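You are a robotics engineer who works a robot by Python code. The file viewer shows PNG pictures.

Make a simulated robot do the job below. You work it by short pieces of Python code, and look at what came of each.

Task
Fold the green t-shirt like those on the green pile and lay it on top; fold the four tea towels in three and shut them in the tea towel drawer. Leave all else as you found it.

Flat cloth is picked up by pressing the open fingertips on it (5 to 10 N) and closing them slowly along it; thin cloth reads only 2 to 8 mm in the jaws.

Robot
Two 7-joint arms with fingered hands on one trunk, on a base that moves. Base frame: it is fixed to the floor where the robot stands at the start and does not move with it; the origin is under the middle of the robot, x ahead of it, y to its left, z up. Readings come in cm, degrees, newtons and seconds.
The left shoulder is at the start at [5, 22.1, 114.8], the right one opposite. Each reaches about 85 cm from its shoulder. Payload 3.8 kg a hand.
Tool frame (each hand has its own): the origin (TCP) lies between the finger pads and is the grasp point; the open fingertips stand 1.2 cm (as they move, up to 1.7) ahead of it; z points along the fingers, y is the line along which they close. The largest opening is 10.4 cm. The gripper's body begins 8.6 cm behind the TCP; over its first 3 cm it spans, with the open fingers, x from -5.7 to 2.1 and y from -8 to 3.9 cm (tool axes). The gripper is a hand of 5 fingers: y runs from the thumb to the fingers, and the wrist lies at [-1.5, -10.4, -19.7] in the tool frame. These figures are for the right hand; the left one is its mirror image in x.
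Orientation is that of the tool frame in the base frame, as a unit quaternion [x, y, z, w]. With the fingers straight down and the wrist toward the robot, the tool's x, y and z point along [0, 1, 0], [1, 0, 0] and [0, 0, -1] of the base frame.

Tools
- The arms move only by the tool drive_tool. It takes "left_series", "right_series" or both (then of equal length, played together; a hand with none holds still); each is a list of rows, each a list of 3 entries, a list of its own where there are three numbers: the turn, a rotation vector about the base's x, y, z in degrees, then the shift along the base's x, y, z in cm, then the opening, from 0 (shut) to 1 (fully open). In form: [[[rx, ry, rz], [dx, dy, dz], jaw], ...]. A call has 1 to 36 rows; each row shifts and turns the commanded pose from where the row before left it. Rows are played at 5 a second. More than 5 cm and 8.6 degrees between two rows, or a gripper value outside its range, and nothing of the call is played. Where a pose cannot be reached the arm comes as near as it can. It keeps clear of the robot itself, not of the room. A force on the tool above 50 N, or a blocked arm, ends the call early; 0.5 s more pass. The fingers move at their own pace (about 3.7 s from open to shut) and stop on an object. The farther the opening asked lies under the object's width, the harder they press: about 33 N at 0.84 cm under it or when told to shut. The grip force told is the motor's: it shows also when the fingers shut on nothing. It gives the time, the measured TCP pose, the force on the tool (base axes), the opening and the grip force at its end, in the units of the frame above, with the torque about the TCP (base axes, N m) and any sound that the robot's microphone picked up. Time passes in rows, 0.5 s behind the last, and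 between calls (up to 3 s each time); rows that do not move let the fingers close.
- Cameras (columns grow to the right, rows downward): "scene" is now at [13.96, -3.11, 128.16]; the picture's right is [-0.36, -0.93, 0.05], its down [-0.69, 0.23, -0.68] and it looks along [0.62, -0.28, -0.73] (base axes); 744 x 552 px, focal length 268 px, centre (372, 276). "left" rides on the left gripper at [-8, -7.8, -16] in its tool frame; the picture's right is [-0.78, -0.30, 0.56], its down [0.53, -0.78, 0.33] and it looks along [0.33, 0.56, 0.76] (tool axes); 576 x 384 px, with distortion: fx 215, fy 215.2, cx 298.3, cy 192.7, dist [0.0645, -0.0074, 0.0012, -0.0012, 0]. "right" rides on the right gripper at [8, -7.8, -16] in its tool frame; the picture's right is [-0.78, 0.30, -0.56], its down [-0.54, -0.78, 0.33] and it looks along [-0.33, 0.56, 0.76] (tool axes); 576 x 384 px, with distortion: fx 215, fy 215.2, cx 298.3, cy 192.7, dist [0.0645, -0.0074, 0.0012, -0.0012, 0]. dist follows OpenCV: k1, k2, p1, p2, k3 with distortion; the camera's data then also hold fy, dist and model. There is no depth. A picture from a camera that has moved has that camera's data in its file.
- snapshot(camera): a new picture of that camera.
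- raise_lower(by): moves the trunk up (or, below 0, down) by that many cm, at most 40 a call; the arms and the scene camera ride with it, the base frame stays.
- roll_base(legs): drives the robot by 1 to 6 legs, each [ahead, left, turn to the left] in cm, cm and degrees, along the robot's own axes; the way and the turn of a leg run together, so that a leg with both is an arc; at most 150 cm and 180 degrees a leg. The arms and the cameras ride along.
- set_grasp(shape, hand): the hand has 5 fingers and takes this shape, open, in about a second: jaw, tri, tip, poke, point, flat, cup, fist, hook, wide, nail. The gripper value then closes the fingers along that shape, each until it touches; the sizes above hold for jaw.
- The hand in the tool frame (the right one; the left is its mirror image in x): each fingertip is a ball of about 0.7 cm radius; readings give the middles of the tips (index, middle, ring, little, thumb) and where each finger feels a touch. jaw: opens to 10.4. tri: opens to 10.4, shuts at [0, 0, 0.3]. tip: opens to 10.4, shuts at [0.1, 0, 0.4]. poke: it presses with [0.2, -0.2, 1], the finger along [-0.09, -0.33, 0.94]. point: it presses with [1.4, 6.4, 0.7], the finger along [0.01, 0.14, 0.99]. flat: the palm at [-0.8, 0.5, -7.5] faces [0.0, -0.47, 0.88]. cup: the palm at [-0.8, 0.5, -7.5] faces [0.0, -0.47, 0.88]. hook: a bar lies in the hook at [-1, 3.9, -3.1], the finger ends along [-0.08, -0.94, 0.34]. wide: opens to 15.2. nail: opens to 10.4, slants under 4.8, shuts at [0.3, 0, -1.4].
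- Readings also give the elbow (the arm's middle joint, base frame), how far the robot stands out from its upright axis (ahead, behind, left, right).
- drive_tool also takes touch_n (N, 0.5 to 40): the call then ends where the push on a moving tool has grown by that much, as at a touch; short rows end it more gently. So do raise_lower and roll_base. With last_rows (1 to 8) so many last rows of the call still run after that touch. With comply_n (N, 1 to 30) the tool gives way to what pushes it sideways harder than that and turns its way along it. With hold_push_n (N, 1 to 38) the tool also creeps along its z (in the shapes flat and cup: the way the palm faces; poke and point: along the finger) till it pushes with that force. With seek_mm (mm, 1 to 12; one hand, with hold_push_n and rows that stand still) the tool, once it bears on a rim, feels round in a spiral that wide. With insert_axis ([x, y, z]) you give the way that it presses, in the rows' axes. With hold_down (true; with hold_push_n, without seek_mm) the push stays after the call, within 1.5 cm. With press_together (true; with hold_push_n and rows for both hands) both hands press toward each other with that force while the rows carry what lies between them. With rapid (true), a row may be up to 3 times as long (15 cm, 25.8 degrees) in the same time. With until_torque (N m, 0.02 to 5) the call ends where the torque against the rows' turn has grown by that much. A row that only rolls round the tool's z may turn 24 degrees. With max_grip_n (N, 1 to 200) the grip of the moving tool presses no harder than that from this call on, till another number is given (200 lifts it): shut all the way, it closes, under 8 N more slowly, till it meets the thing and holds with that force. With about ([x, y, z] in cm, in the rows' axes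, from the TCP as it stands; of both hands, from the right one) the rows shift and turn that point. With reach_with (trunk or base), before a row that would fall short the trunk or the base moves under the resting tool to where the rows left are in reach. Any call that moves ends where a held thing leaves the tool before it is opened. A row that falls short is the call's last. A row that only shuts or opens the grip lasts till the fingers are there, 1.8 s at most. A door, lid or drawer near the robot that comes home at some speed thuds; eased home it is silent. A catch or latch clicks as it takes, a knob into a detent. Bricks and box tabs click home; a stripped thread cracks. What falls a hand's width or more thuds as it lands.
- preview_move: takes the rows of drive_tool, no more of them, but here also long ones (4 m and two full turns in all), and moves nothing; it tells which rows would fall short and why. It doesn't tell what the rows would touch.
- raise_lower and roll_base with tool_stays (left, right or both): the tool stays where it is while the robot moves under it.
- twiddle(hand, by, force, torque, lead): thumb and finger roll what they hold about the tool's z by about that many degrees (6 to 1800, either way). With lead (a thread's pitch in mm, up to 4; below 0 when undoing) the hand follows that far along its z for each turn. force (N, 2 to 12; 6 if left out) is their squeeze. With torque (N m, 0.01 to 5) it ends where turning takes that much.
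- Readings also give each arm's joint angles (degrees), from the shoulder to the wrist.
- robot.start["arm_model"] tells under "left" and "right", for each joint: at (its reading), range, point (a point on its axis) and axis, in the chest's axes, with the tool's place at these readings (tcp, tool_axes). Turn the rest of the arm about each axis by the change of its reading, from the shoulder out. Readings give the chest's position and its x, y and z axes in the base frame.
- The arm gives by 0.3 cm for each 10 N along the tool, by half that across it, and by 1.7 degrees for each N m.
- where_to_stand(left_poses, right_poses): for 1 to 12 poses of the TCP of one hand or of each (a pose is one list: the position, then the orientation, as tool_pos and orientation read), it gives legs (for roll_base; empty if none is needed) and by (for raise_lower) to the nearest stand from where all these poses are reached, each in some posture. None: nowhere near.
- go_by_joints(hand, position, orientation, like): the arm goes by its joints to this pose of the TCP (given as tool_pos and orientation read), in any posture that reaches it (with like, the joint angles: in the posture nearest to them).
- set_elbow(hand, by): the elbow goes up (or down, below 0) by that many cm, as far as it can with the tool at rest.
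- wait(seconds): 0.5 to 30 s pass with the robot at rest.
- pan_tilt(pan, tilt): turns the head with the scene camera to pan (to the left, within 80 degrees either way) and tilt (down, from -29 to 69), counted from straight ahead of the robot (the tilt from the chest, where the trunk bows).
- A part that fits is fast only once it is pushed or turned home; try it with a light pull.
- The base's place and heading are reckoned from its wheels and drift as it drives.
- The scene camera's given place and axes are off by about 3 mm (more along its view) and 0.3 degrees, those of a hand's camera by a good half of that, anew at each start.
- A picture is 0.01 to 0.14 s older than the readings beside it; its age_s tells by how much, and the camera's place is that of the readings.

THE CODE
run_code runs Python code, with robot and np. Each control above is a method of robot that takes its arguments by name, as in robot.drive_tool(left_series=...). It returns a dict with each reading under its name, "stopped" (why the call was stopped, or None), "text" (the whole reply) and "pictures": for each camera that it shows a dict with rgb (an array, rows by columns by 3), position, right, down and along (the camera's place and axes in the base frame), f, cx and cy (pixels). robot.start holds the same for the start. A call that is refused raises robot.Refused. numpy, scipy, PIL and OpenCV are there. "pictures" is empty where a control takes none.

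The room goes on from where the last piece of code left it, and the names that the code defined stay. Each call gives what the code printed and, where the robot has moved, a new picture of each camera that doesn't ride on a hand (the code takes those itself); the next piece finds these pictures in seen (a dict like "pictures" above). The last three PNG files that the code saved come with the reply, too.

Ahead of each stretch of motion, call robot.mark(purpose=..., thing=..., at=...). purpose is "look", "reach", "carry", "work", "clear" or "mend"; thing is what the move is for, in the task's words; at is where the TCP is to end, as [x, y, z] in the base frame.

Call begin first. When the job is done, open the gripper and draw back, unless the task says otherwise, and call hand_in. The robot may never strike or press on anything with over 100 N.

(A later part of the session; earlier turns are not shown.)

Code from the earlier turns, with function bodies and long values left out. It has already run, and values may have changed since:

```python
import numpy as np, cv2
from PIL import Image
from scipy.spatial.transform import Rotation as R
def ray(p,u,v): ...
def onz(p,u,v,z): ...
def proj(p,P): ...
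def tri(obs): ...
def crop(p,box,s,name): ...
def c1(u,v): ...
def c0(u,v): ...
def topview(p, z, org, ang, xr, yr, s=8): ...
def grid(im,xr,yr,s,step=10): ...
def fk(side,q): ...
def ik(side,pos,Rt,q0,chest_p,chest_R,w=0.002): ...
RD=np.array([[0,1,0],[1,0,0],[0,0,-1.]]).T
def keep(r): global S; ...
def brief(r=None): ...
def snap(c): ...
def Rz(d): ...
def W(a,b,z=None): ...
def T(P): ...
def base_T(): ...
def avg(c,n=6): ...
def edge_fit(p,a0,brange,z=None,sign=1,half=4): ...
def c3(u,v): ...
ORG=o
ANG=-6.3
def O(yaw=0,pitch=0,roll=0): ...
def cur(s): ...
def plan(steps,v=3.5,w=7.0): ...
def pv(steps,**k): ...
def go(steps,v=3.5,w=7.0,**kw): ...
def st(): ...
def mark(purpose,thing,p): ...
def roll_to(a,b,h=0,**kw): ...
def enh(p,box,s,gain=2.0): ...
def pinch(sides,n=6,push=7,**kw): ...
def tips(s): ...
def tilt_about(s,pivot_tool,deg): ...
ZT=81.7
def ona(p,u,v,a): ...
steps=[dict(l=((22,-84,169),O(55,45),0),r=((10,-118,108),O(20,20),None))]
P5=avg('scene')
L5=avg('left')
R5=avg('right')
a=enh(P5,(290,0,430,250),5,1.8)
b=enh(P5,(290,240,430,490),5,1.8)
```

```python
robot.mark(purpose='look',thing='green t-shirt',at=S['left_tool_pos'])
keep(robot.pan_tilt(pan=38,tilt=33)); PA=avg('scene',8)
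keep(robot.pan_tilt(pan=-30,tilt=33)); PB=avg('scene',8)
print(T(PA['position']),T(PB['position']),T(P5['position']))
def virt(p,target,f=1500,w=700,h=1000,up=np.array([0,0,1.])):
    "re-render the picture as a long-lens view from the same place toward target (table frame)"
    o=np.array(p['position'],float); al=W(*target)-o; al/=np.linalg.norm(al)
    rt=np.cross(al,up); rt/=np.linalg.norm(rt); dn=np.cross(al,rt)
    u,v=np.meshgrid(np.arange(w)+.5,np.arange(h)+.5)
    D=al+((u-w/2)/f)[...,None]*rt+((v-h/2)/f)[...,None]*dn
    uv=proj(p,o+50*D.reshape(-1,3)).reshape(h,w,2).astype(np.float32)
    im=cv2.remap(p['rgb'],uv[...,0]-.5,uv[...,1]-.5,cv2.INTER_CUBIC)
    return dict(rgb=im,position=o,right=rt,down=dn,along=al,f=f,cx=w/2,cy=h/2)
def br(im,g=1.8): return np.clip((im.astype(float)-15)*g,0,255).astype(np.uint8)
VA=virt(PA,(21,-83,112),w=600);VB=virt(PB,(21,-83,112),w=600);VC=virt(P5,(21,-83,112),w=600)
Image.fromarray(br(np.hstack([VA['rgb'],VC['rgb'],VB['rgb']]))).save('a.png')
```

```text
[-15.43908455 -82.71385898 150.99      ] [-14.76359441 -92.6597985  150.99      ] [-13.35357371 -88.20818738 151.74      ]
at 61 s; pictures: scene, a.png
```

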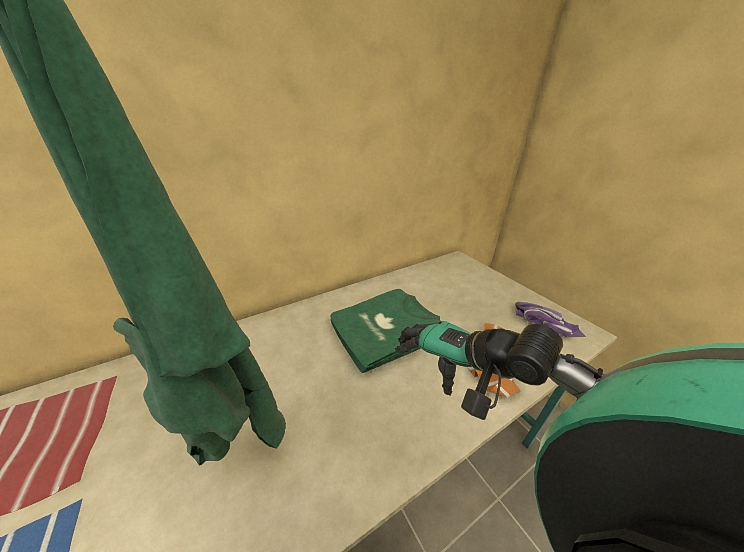

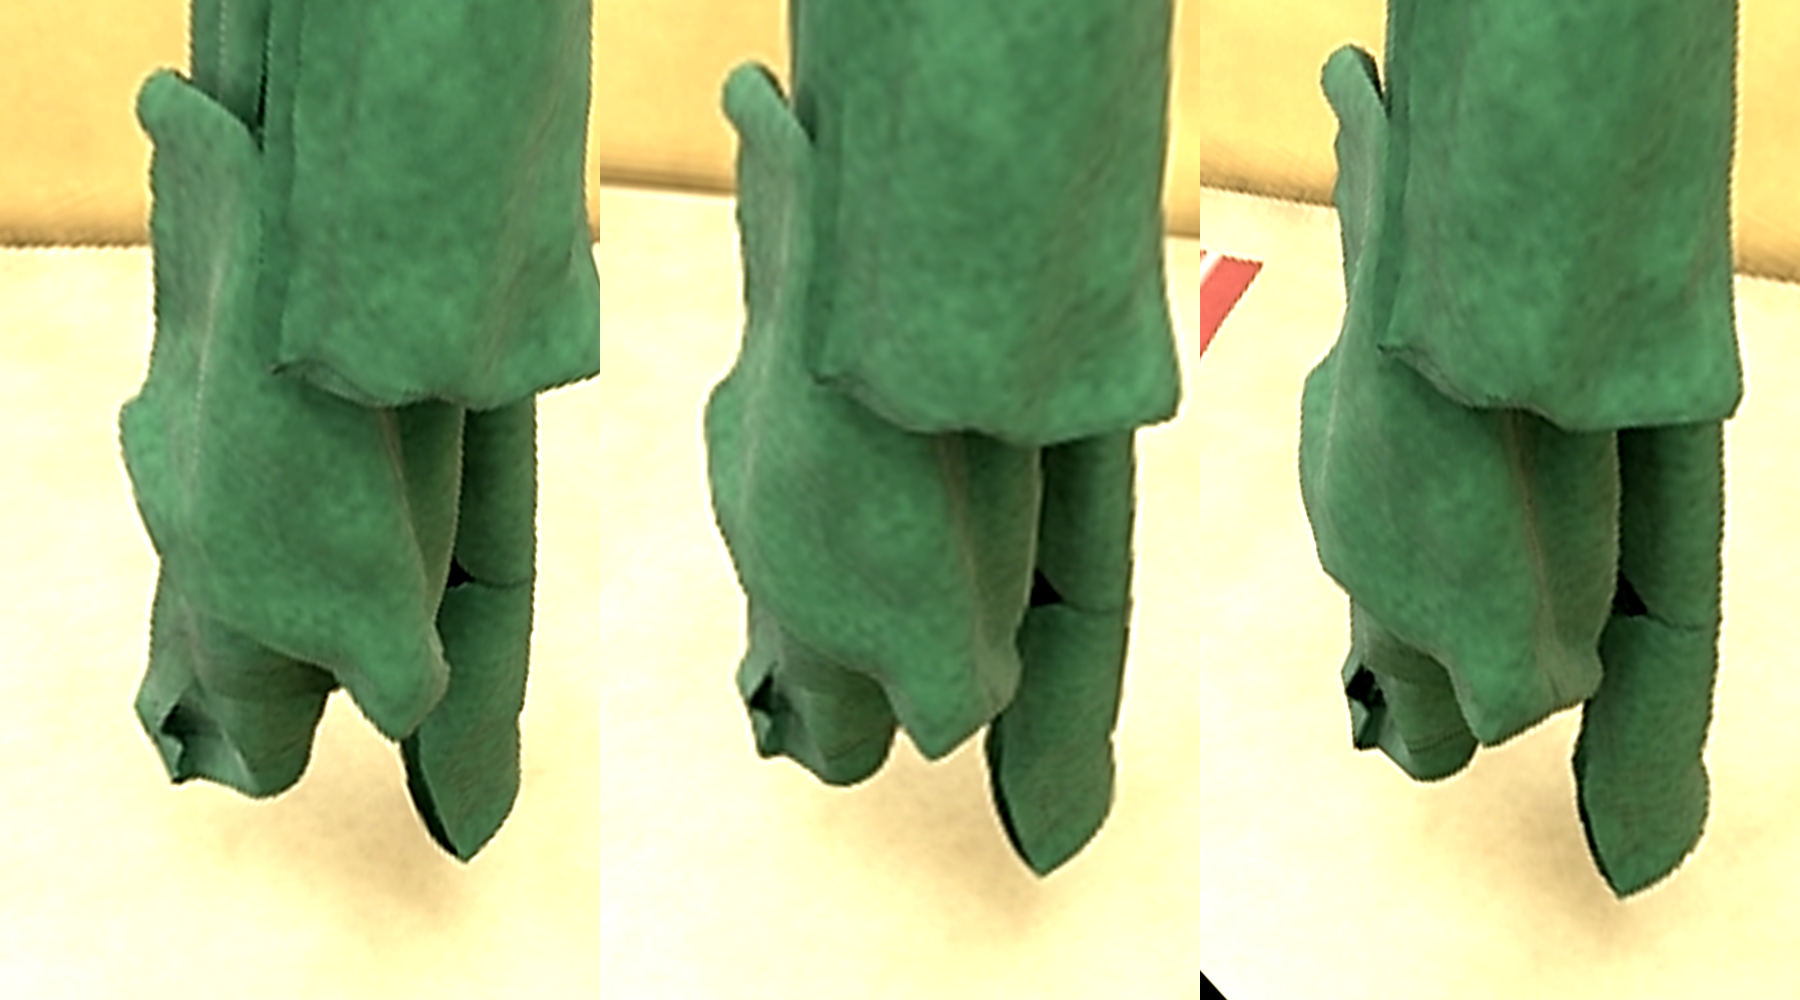

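```python
for nm,a,b in [('B',(274,371),(180,347)),('mid',(375,405),(270,403)),('bulge tip',(395,740),(285,746)),('sleeve tip',(465,861),(422,897)),('dark',(172,722),(162,688)),('prot',(160,70),(150,45)),('pit',(458,578),(432,603))]:
    X,res=tri([(VA,*a),(VB,*b)]);print(nm,T(X).round(1),np.round(res,2))
def sweep(p0,others,dists,win=21):
    h,w=p0['rgb'].shape[:2]; u,v=np.meshgrid(np.arange(w)+.5,np.arange(h)+.5)
    D=p0['along']+((u-p0['cx'])/p0['f'])[...,None]*p0['right']+((v-p0['cy'])/p0['f'])[...,None]*p0['down']
    def nrm(im):
        g=np.log(im.astype(np.float32).sum(2)+20); g=cv2.GaussianBlur(g,(0,0),win/14)
        return g-cv2.GaussianBlur(g,(0,0),win/2.5)
    g0=nrm(p0['rgb']); bx=lambda x:cv2.GaussianBlur(x,(0,0),win/2.5); C=[]
    for d in dists:
        c=0
        for p in others:
            uv=proj(p,(p0['position']+D*d).reshape(-1,3)).reshape(h,w,2).astype(np.float32)
            g=nrm(cv2.remap(p['rgb'],uv[...,0]-.5,uv[...,1]-.5,cv2.INTER_LINEAR))
            c=c+bx(g*g0)/np.sqrt(bx(g*g)*bx(g0*g0)+1e-10)
        C.append(c/len(others))
    C=np.array(C); i=C.argmax(0); return p0['position']+D*np.array(dists)[i][...,None],C.max(0)
V0=virt(PA,(21,-83,115),f=750,w=330,h=560)
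X,c=sweep(V0,[PB],np.arange(38,85,0.5),win=15)
A=((X[...,:2]-ORG)@Rz(ANG)[:2,:2])[...,0]
g=V0['rgb'].astype(int); m=(g[...,1]>g[...,0]+12)
col=cv2.applyColorMap(np.clip((A-12)/20*255,0,255).astype(np.uint8),cv2.COLORMAP_JET)[...,::-1].copy(); col[~m|(c<0.5)]=0
bar=cv2.applyColorMap(np.tile(np.linspace(0,255,560).astype(np.uint8)[:,None],(1,30)),cv2.COLORMAP_JET)[...,::-1]
Image.fromarray(np.hstack([br(V0['rgb']),col,bar])).resize((1380,1120)).save('a.png')
```

```text
B [ 12.1 -82.3 126.3] [0.09 0.09]
mid [ 11.5 -84.8 125.6] [0.02 0.02]
bulge tip [  9.4 -85.7 114.1] [0.02 0.02]
sleeve tip [ 15.2 -89.6  96.8] [0.02 0.02]
dark [ 18.4 -78.  102.2] [0.08 0.08]
prot [ 19.1 -79.4 130.4] [0.07 0.07]
pit [ 18.1 -88.5 111.2] [0.08 0.08]
at 61 s; pictures: a.png
```

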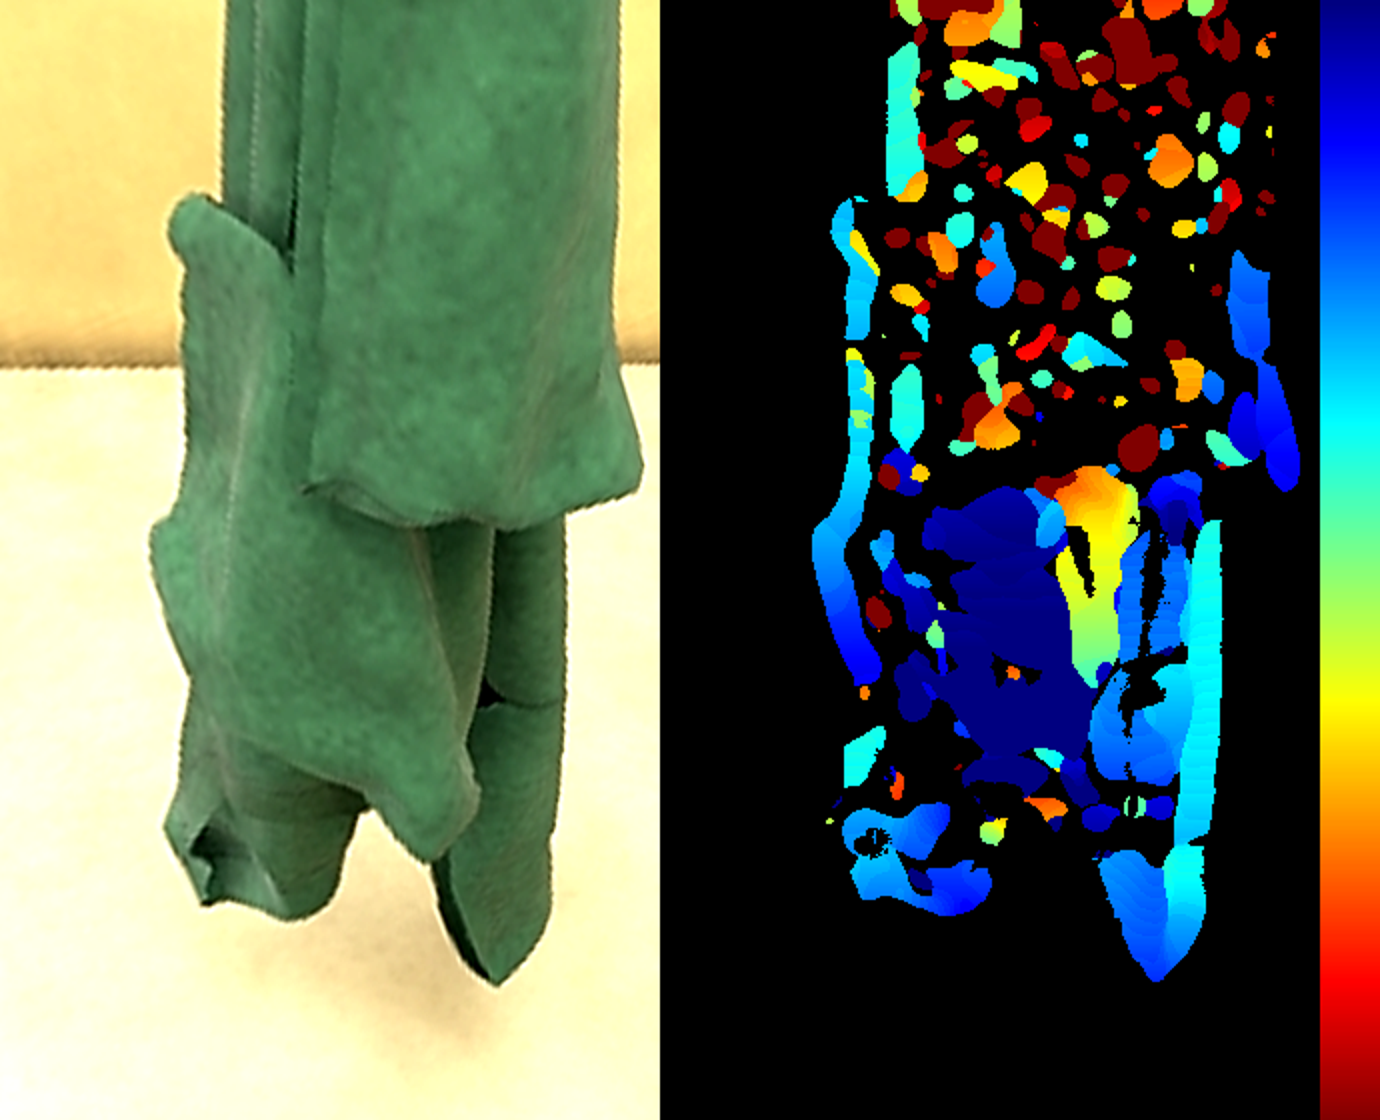

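```python
PB2=avg('scene',8);R5=avg('right');L5=avg('left')
VB2=virt(PB2,(21,-83,112),w=600)
Image.fromarray(br(np.hstack([VB['rgb'],VB2['rgb']]))).save('a.png')
Image.fromarray(br(R5['rgb'][:160,:260])).resize((1040,640),Image.BICUBIC).save('b.png')
print(proj(R5,W(15.2,-89.6,96.8))*4)
xr,yr=(20,85),(-170,-20)
Image.fromarray(np.vstack([grid(topview(p,ZT,ORG,ANG,xr,yr,7),xr,yr,7) for p in (PA,PB)])).save('c.png')
```

```text
[[171.21974234 161.58720932]]
at 61 s; pictures: a.png, b.png, c.png
```

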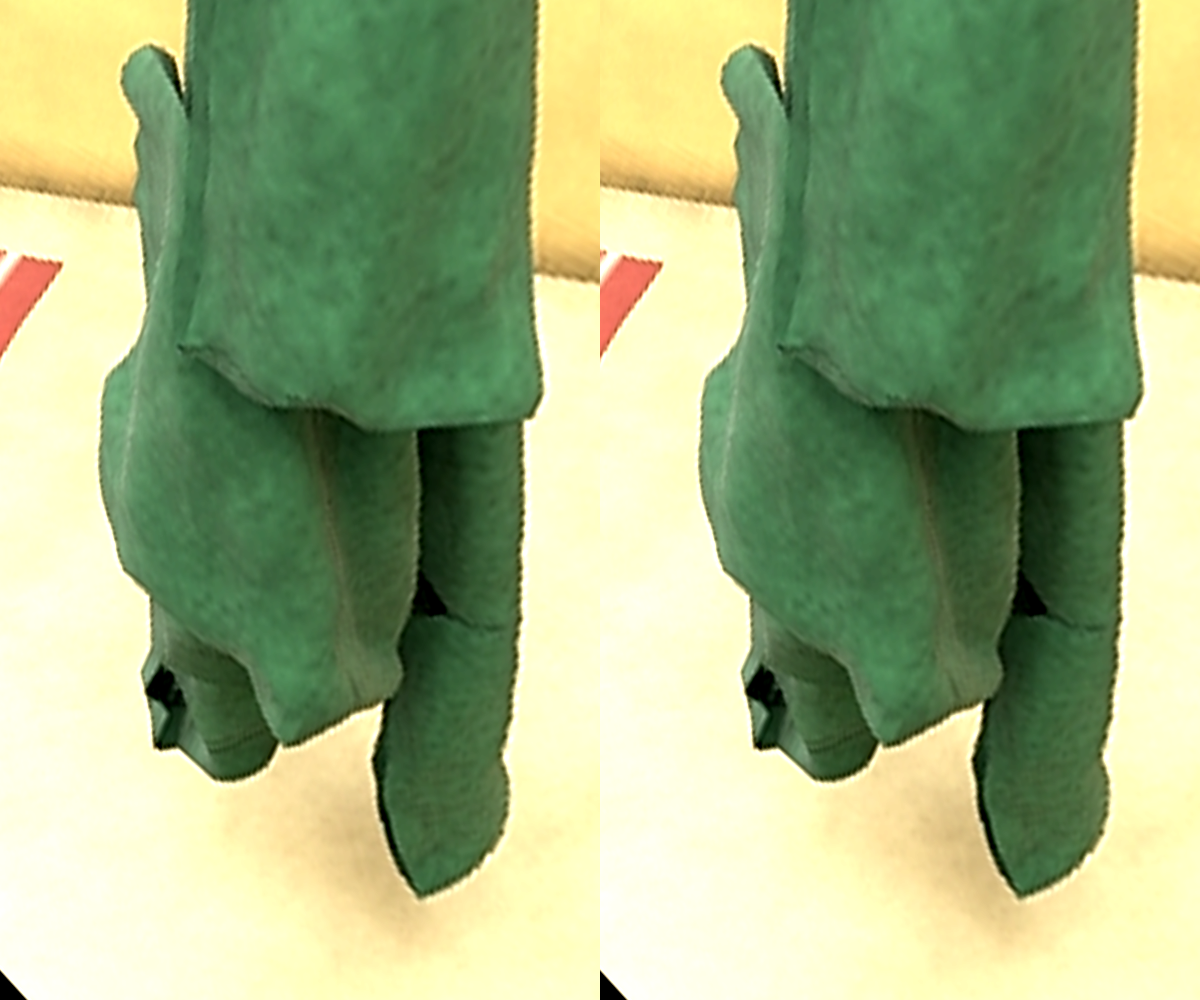

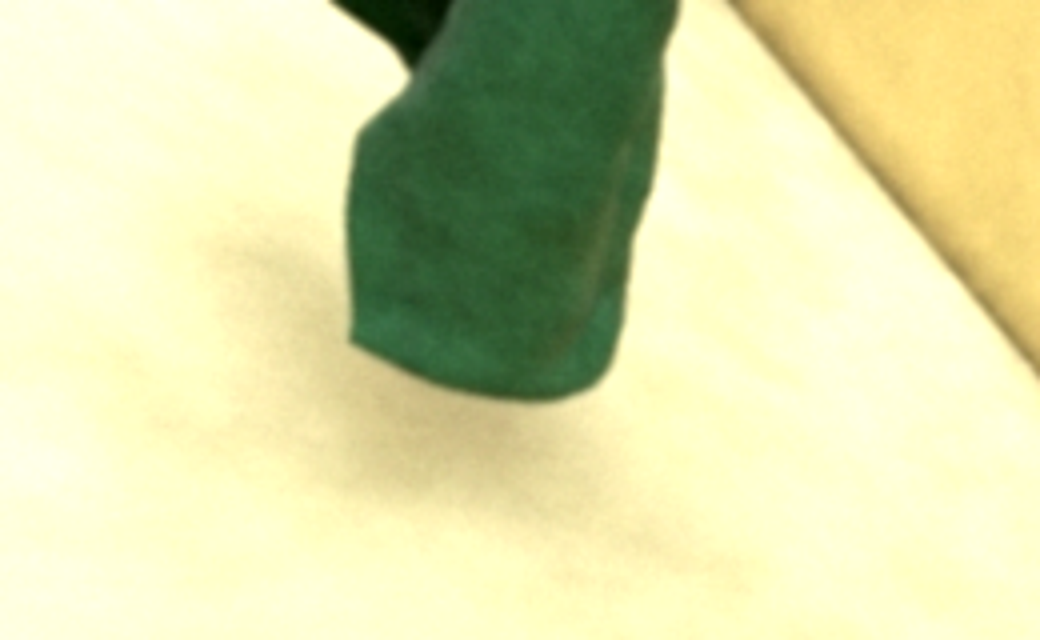

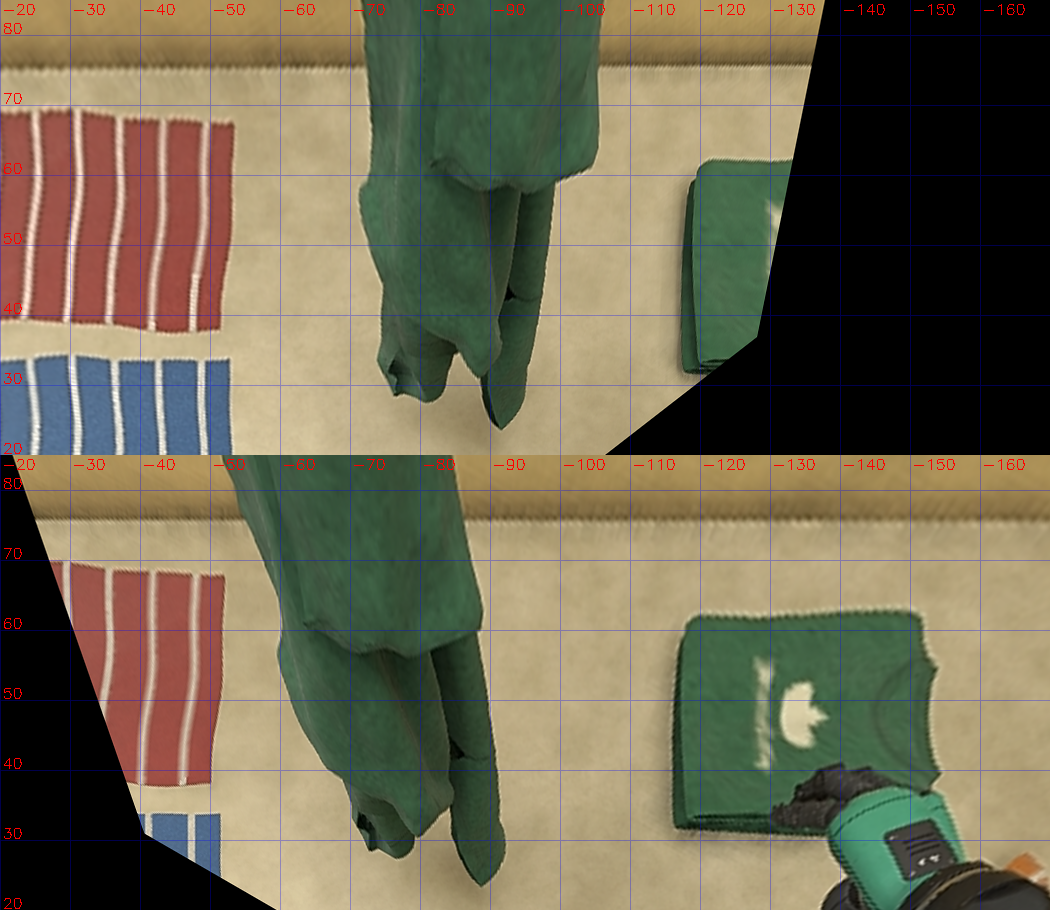

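```python
X,res=tri([(VB,422,897),(R5,352/4,342/4)]);print(T(X).round(1),np.round(res,2))
X,res=tri([(VA,465,861),(R5,352/4,342/4)]);print(T(X).round(1),np.round(res,2))
for sh in (0,0.6,1.2,1.8):
    VA2=dict(VA);VB3=dict(VB); d=Rz(ANG)@np.array([0,sh/2,0]); VA2['position']=VA['position']+d; VB3['position']=VB['position']-d
    print(sh,[ (nm,T(tri([(VA2,*a),(VB3,*b)])[0]).round(1).tolist()) for nm,a,b in [('B',(274,371),(180,347)),('bulge tip',(395,740),(285,746)),('sleeve tip',(465,861),(422,897)),('prot',(160,70),(150,45))]])
```

```text
[ 19.6 -89.4  90. ] [0.59 0.59]
[ 18.8 -90.4  91.3] [0.4 0.4]
0 [('B', [12.1, -82.3, 126.3]), ('bulge tip', [9.4, -85.7, 114.1]), ('sleeve tip', [15.2, -89.6, 96.8]), ('prot', [19.1, -79.4, 130.4])]
0.6 [('B', [13.7, -82.0, 124.9]), ('bulge tip', [10.8, -85.6, 111.9]), ('sleeve tip', [17.0, -89.7, 93.6]), ('prot', [21.1, -78.9, 129.1])]
1.2 [('B', [15.3, -81.6, 123.4]), ('bulge tip', [12.3, -85.4, 109.7]), ('sleeve tip', [18.8, -89.8, 90.3]), ('prot', [23.2, -78.4, 127.9])]
1.8 [('B', [16.9, -81.3, 121.9]), ('bulge tip', [13.8, -85.3, 107.5]), ('sleeve tip', [20.6, -90.0, 87.1]), ('prot', [25.2, -77.9, 126.7])]
at 61 s; pictures: none, as the robot has not moved
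```

```python
def OY(yaw,pitch,spin=0):
    "pitch first, then turn about the vertical"
    return Rz(yaw)@R.from_euler('y',-pitch,degrees=True).as_matrix()@Rz(spin)@RD
_go=go
def go(steps,v=3.5,w=7.0,check=True,**kw):
    if check:
        import io,contextlib
        with contextlib.redirect_stdout(io.StringIO()): t=pv(steps,v=v,w=w)
        if 'every row is in reach' not in t: raise RuntimeError(t[:700])
    return _go(steps,v,w,**kw)
G=np.array([15.6,-84,124.3])
for yaw,pit in [(15,120),(25,120),(25,110),(35,125)]:
    Rg=OY(yaw,pit); pre=G-Rg[:,2]*8
    print(yaw,pit,pre.round(1))
    t=pv([dict(r=((16,-108,110),OY(yaw,60),0.45)),dict(r=(pre,Rg,0.45)),dict(r=(G,Rg,0.45))])
```

```text
15 120 [  8.9 -85.8 120.3]
19 rows: every row is in reach
right fingertips at the last pose, as now bent (base frame): [[69.7, -95.5, 129.5], [70.0, -97.2, 129.6], [69.9, -98.9, 129.4], [68.6, -100.6, 128.3], [75.5, -95.2, 119.3]]
25 120 [  9.3 -86.9 120.3]
19 rows: every row is in reach
right fingertips at the last pose, as now bent (base frame): [[69.7, -95.9, 129.5], [70.3, -97.5, 129.6], [70.5, -99.3, 129.4], [69.5, -101.2, 128.3], [75.4, -94.7, 119.3]]
25 110 [  8.8 -87.2 121.6]
18 rows: every row is in reach
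right fingertips at the last pose, as now bent (base frame): [[70.6, -95.6, 129.9], [71.2, -97.2, 130.0], [71.4, -98.9, 129.8], [70.2, -100.9, 129.0], [74.5, -94.9, 118.8]]
35 125 [ 10.2 -87.8 119.7]
21 rows: every row is in reach
right fingertips at the last pose, as now bent (base frame): [[69.4, -96.6, 129.2], [70.3, -98.1, 129.4], [70.8, -99.7, 129.1], [70.3, -101.7, 127.9], [75.5, -93.9, 119.6]]
at 61 s; pictures: scene
```

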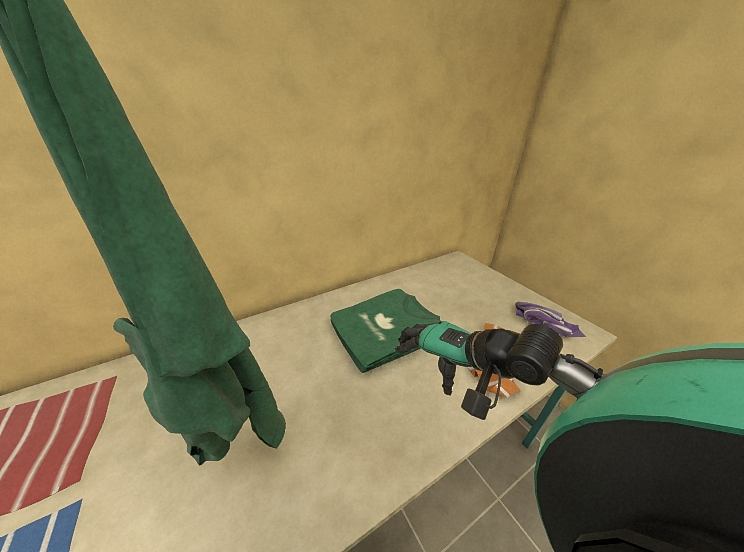

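```python
Rg=OY(25,120); pre=G-Rg[:,2]*9+np.array([0,0,0.5])
mark('reach','green t-shirt',G)
keep(robot.pan_tilt(pan=0,tilt=36))
go([dict(r=((14,-106,111),OY(22,65),0.45)),dict(r=(pre,Rg,0.45))]);st()
R6=avg('right');P6=avg('scene')
Image.fromarray(br(R6['rgb'],1.5)).resize((1728,1152),Image.BICUBIC).save('a.png')
V6=virt(P6,(18,-83,120),w=800,h=800)
Image.fromarray(br(V6['rgb'])).save('b.png')
print(proj(R6,W(15.6,-81.5,123.1))*3)
```

```text
t 66.6 stopped: None base [-22.4 -87.9  -0.1] chest [-25.5 -88.2 135.5] pitch 0.2 trunk [-42.5, 3.1]
  left [ 22.3 -84.4 167.8] y [0.54 0.65 0.54] z [ 0.71 -0.   -0.71] F [ 0.4  0.1 -1.4] w 0.18 g 33.1 q [135, 12, -70, 78, 45, -115, 90] elb [ -1. -63. 157.]
  right [  8.5 -87.3 120.3] y [-0.46 -0.21  0.87] z [0.78 0.37 0.5 ] F [ 0.2  0.1 -0.2] w 4.7 g 0.1 q [-12, 14, -41, 104, 10, 73, -19] elb [ -25. -116.  107.]
   right joints allow a turn about the tool's z of [40.0, -120.0]
[[685.96418106 767.13890999]]
at 67 s; pictures: scene, a.png, b.png
```

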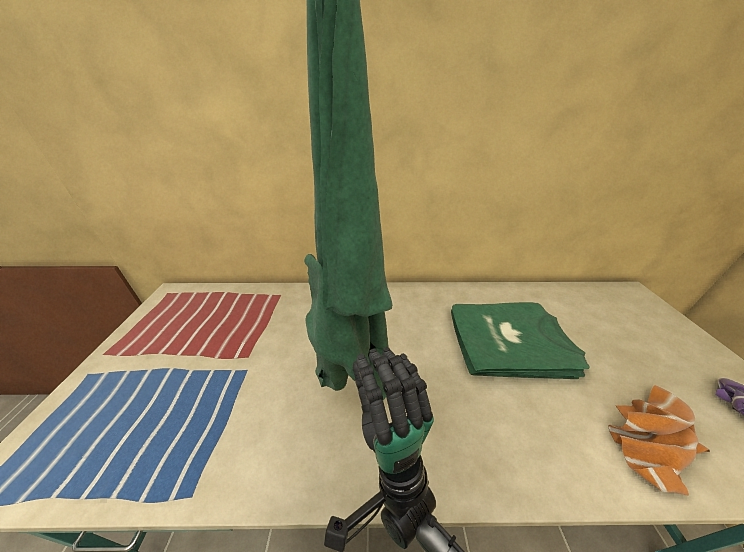

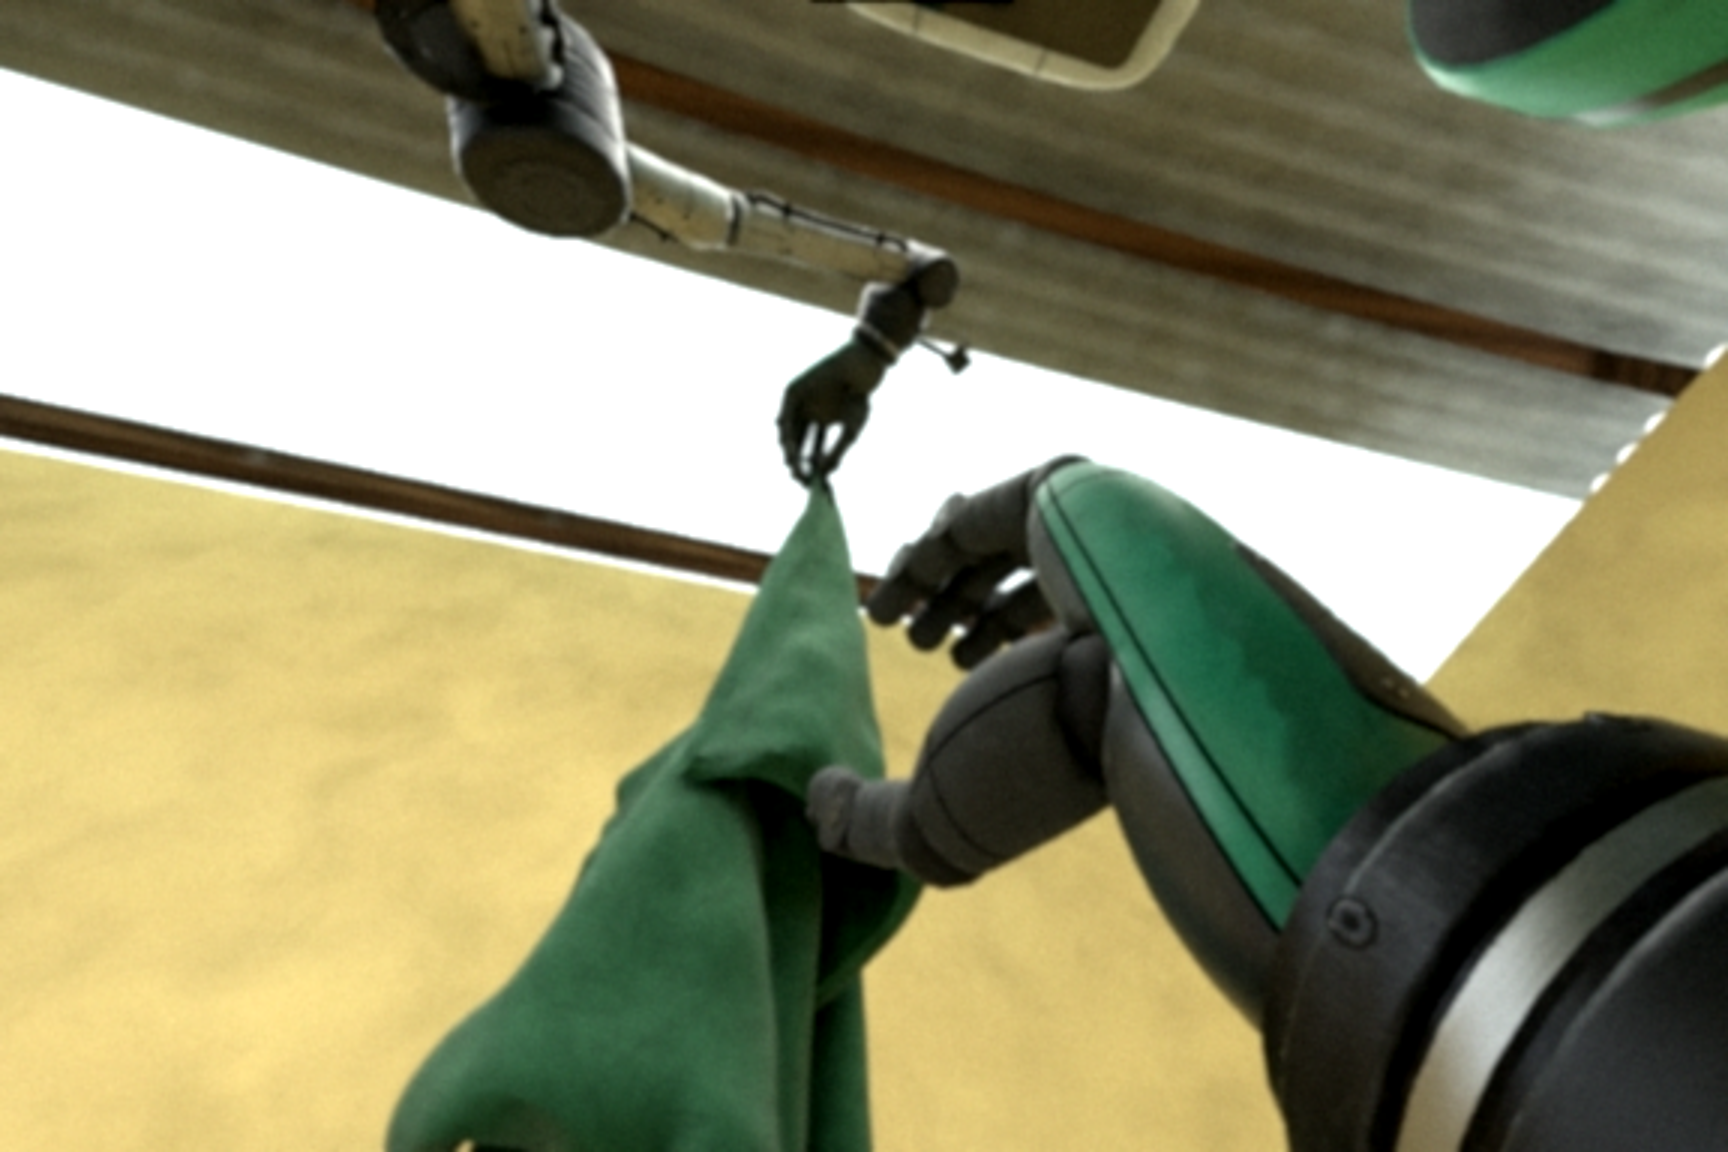

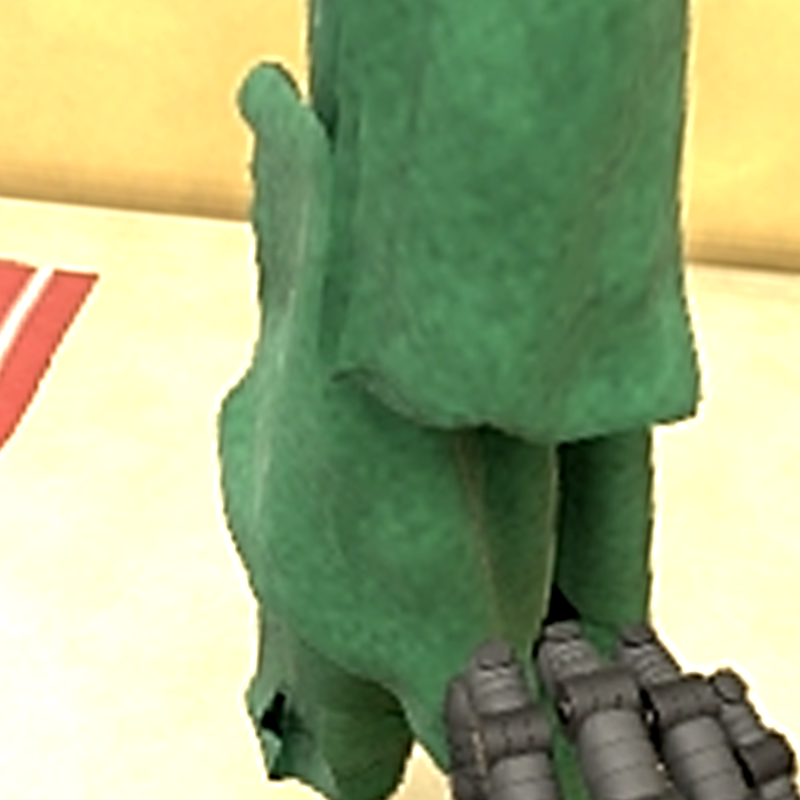

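```python
Image.fromarray(enh(R6,(200,215,320,335),9,2.4)).save('a.png')
def onray(p,u,v,q,d0=20,d1=60):
    o,d=ray(p,u,v); return [(T(o+d*t).round(1).tolist(),(proj(q,o+d*t)[0]).round(1).tolist()) for t in np.arange(d0,d1,1.)]
X,res=tri([(V6,335,375),(R6,688/3,770/3)]);print('B',T(X).round(1),np.round(res,2))
im=enh(R6,(200,215,320,335),9,2.4).copy()
for k,(u,v) in enumerate([(335,375),(410,415),(470,428),(545,440),(695,413),(480,500),(380,500)]):
    o,d=ray(V6,u,v)
    for t in np.arange(34,50,1.):
        P=o+d*t; x,y=(proj(R6,P)[0]-[200,215])*9
        cv2.circle(im,(int(x),int(y)),2,(255,0,0),-1)
        if int(t)%2==0: cv2.putText(im,'%d:%.0f'%(k,T(P)[0]),(int(x)+3,int(y)),0,0.35,(255,255,255),1)
    print(k,T(o+d*40).round(1),T(o+d*42).round(1))
Image.fromarray(im).save('b.png');print(tips('right').round(1))
```

```text
B [ 15.6 -81.6 123. ] [0. 0.]
0 [ 15.1 -81.7 123.5] [ 16.5 -81.4 122.1]
1 [ 14.7 -83.8 122.7] [ 16.1 -83.6 121.3]
2 [ 14.7 -85.4 122.5] [ 16.1 -85.3 121.1]
3 [ 14.7 -87.4 122.3] [ 16.1 -87.4 120.9]
4 [ 15.4 -91.2 123.2] [ 16.8 -91.4 121.9]
5 [ 13.4 -85.9 121.1] [ 14.7 -85.8 119.7]
6 [ 13.  -83.3 121.1] [ 14.3 -83.  119.6]
[[  7.2 -87.2 123. ]
 [  7.8 -88.8 123.1]
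 [  8.2 -90.3 122.9]
 [  8.  -92.3 122.6]
 [ 10.2 -86.5 117.8]]
at 67 s; pictures: a.png, b.png
```

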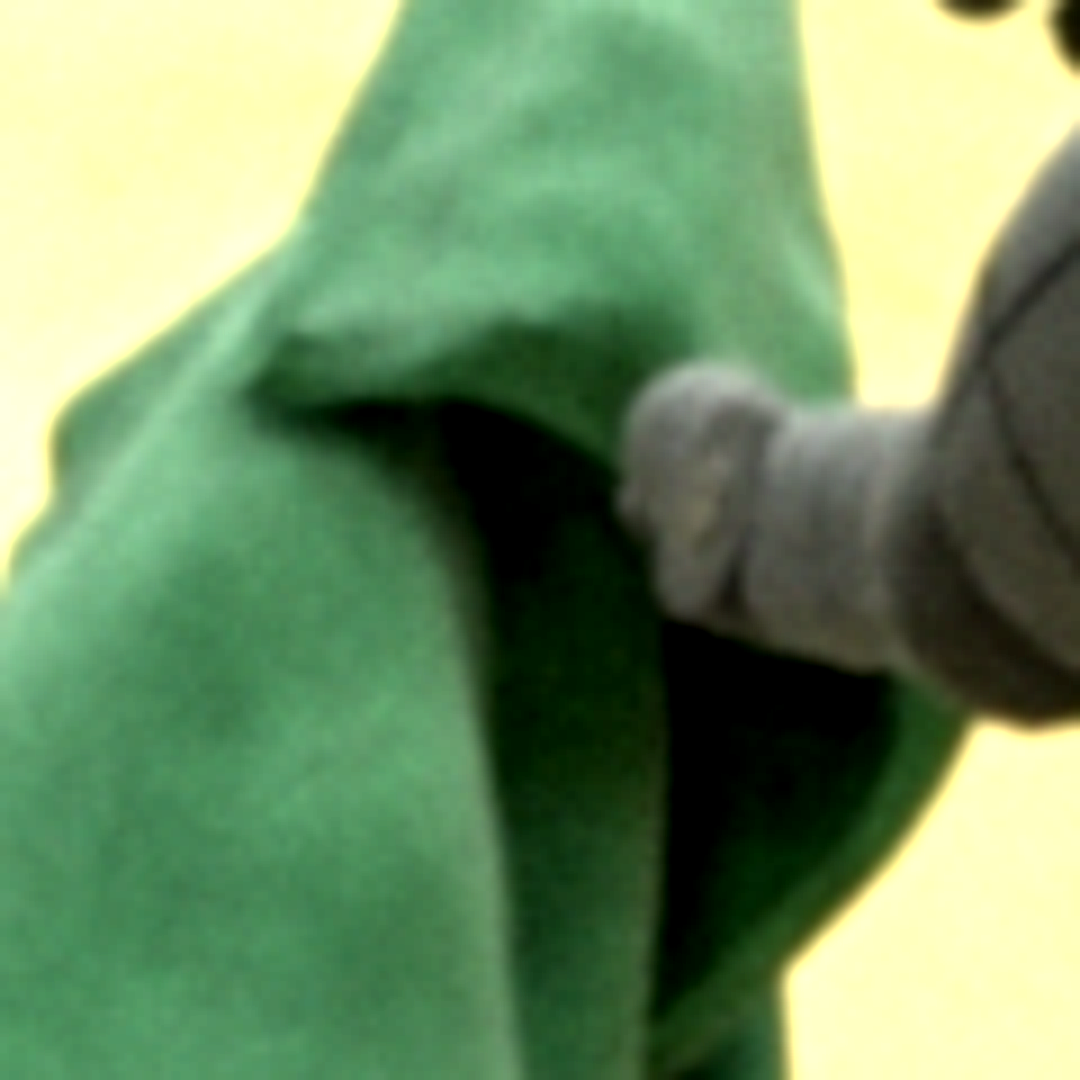

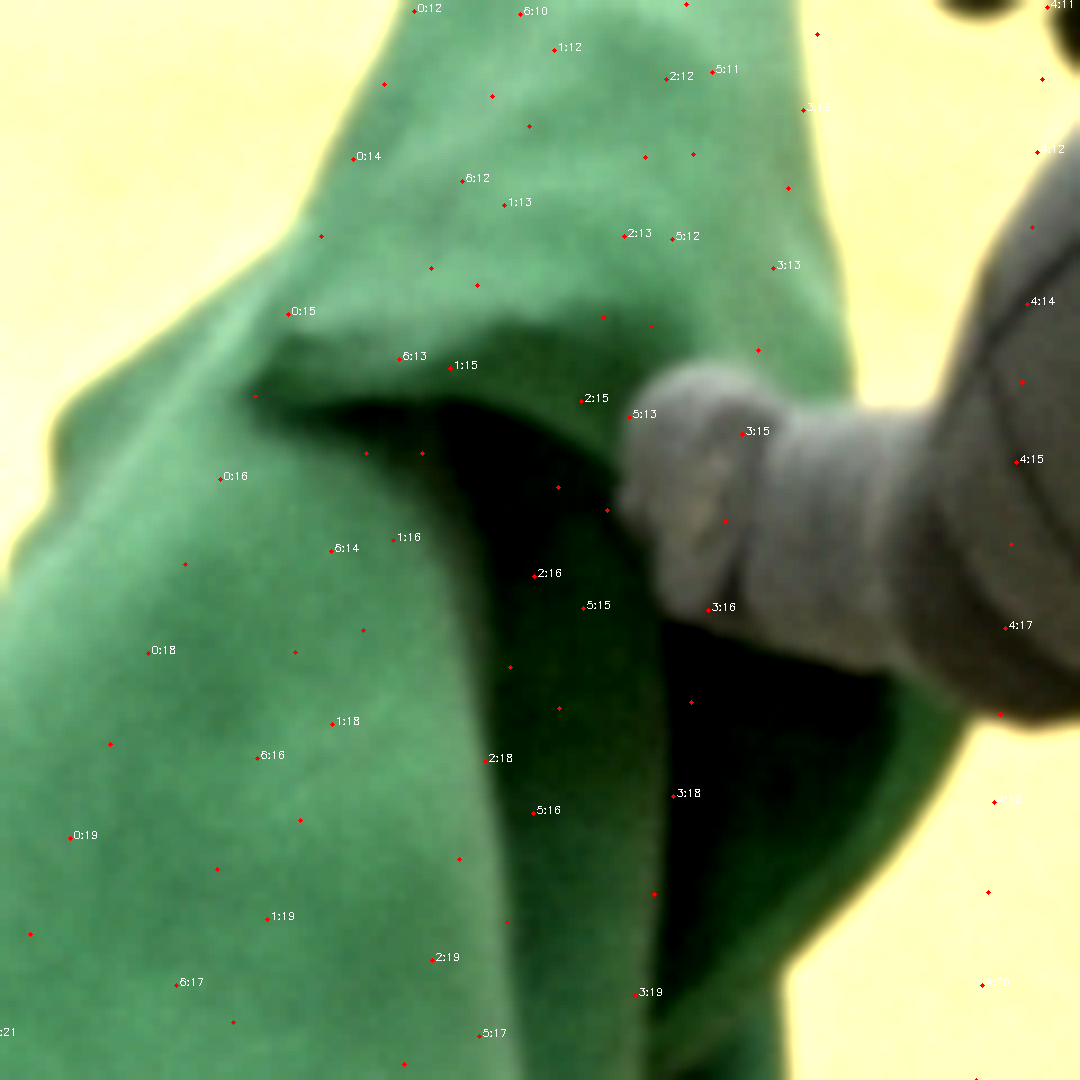

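```python
Rg=OY(18,130)
mark('reach','green t-shirt',(15.2,-85,125.6))
go([dict(r=((12.5,-87.6,122),OY(20,126),0.45),n=3),dict(r=((15.2,-87.3,123),Rg,0.45),n=3),dict(r=((15.4,-86.8,125.4),Rg,0.45),n=3),dict(r=((15.4,-85.2,125.8),Rg,0.45),n=3)]);st();print(tips('right').round(1))
R6=avg('right');P6=avg('scene')
V6=virt(P6,(18,-83,120),w=900,h=900)
Image.fromarray(np.hstack([br(V6['rgb']),enh(R6,(200,150,380,330),5,2.2)])).save('b.png')
```

```text
t 70.3 stopped: None base [-22.4 -87.9  -0.1] chest [-25.5 -88.2 135.6] pitch 0.2 trunk [-42.5, 3.1]
  left [ 22.3 -84.3 167.8] y [0.54 0.65 0.54] z [ 0.71 -0.   -0.71] F [ 0.5  0.2 -1.5] w 0.15 g 33.1 q [135, 12, -70, 78, 45, -115, 90] elb [ -1. -63. 157.]
  right [ 15.4 -85.2 125.8] y [-0.61 -0.2   0.77] z [0.73 0.24 0.64] F [-0.2 -0.4 -0.2] w 4.7 g 0.0 q [7, 7, -44, 92, 16, 76, -27] elb [ -16. -112.  107.]
   right joints allow a turn about the tool's z of [60.0, -290.0]
[[ 13.6 -85.1 128.3]
 [ 14.1 -86.8 128.4]
 [ 14.4 -88.4 128.2]
 [ 13.9 -90.2 127.6]
 [ 17.6 -84.5 123.7]]
at 71 s; pictures: scene, b.png
```

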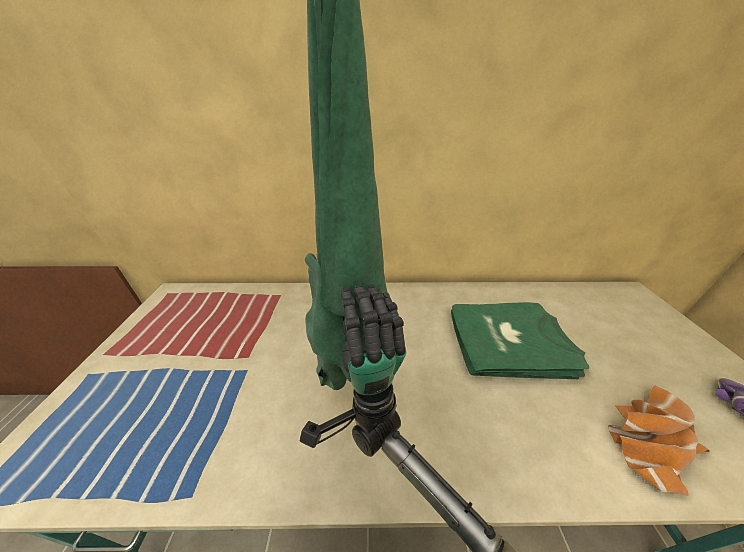

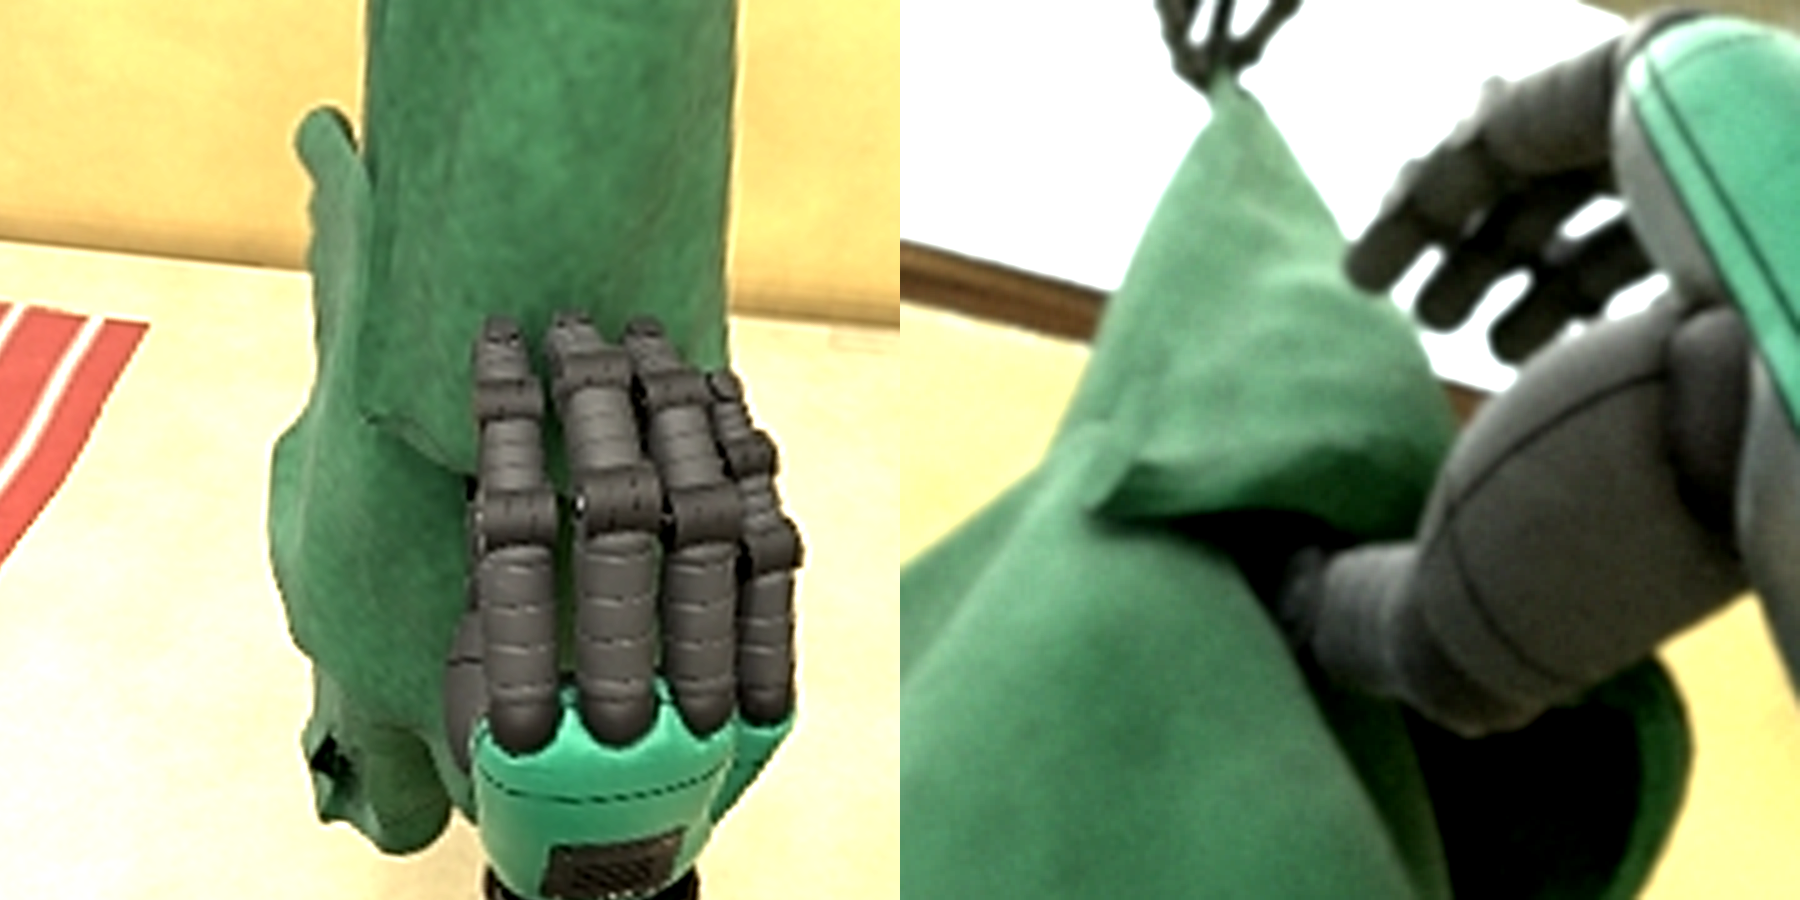

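```python
go([dict(r=((15.2,-84.3,126.2),None,0.3),n=3),dict(r=((15.0,-84.1,126.0),None,0.0),n=7)]);st();print(tips('right').round(1))
R6=avg('right');P6=avg('scene')
V6=virt(P6,(18,-83,120),w=900,h=900)
Image.fromarray(np.hstack([br(V6['rgb']),enh(R6,(200,150,380,330),5,2.2)])).save('b.png')
```

```text
t 74.0 stopped: None base [-22.4 -87.9  -0.1] chest [-25.5 -88.2 135.6] pitch 0.2 trunk [-42.5, 3.1]
  left [ 22.3 -84.3 167.8] y [0.54 0.65 0.54] z [ 0.71 -0.   -0.71] F [ 0.5  0.2 -1.8] w 0.15 g 33.0 q [135, 12, -70, 78, 45, -115, 90] elb [ -1. -63. 157.]
  right [ 15.  -84.2 125.9] y [-0.61 -0.2   0.77] z [0.73 0.24 0.64] F [0.1 0.  0.5] w 0.56 g 33.6 q [7, 6, -45, 92, 15, 76, -28] elb [ -16. -111.  107.]
   right joints allow a turn about the tool's z of [60.0, -290.0]
[[ 14.3 -83.7 127.3]
 [ 14.9 -85.3 127. ]
 [ 15.5 -86.8 126.3]
 [ 15.  -88.6 125.7]
 [ 14.5 -84.3 126. ]]
at 75 s; pictures: scene, b.png
```

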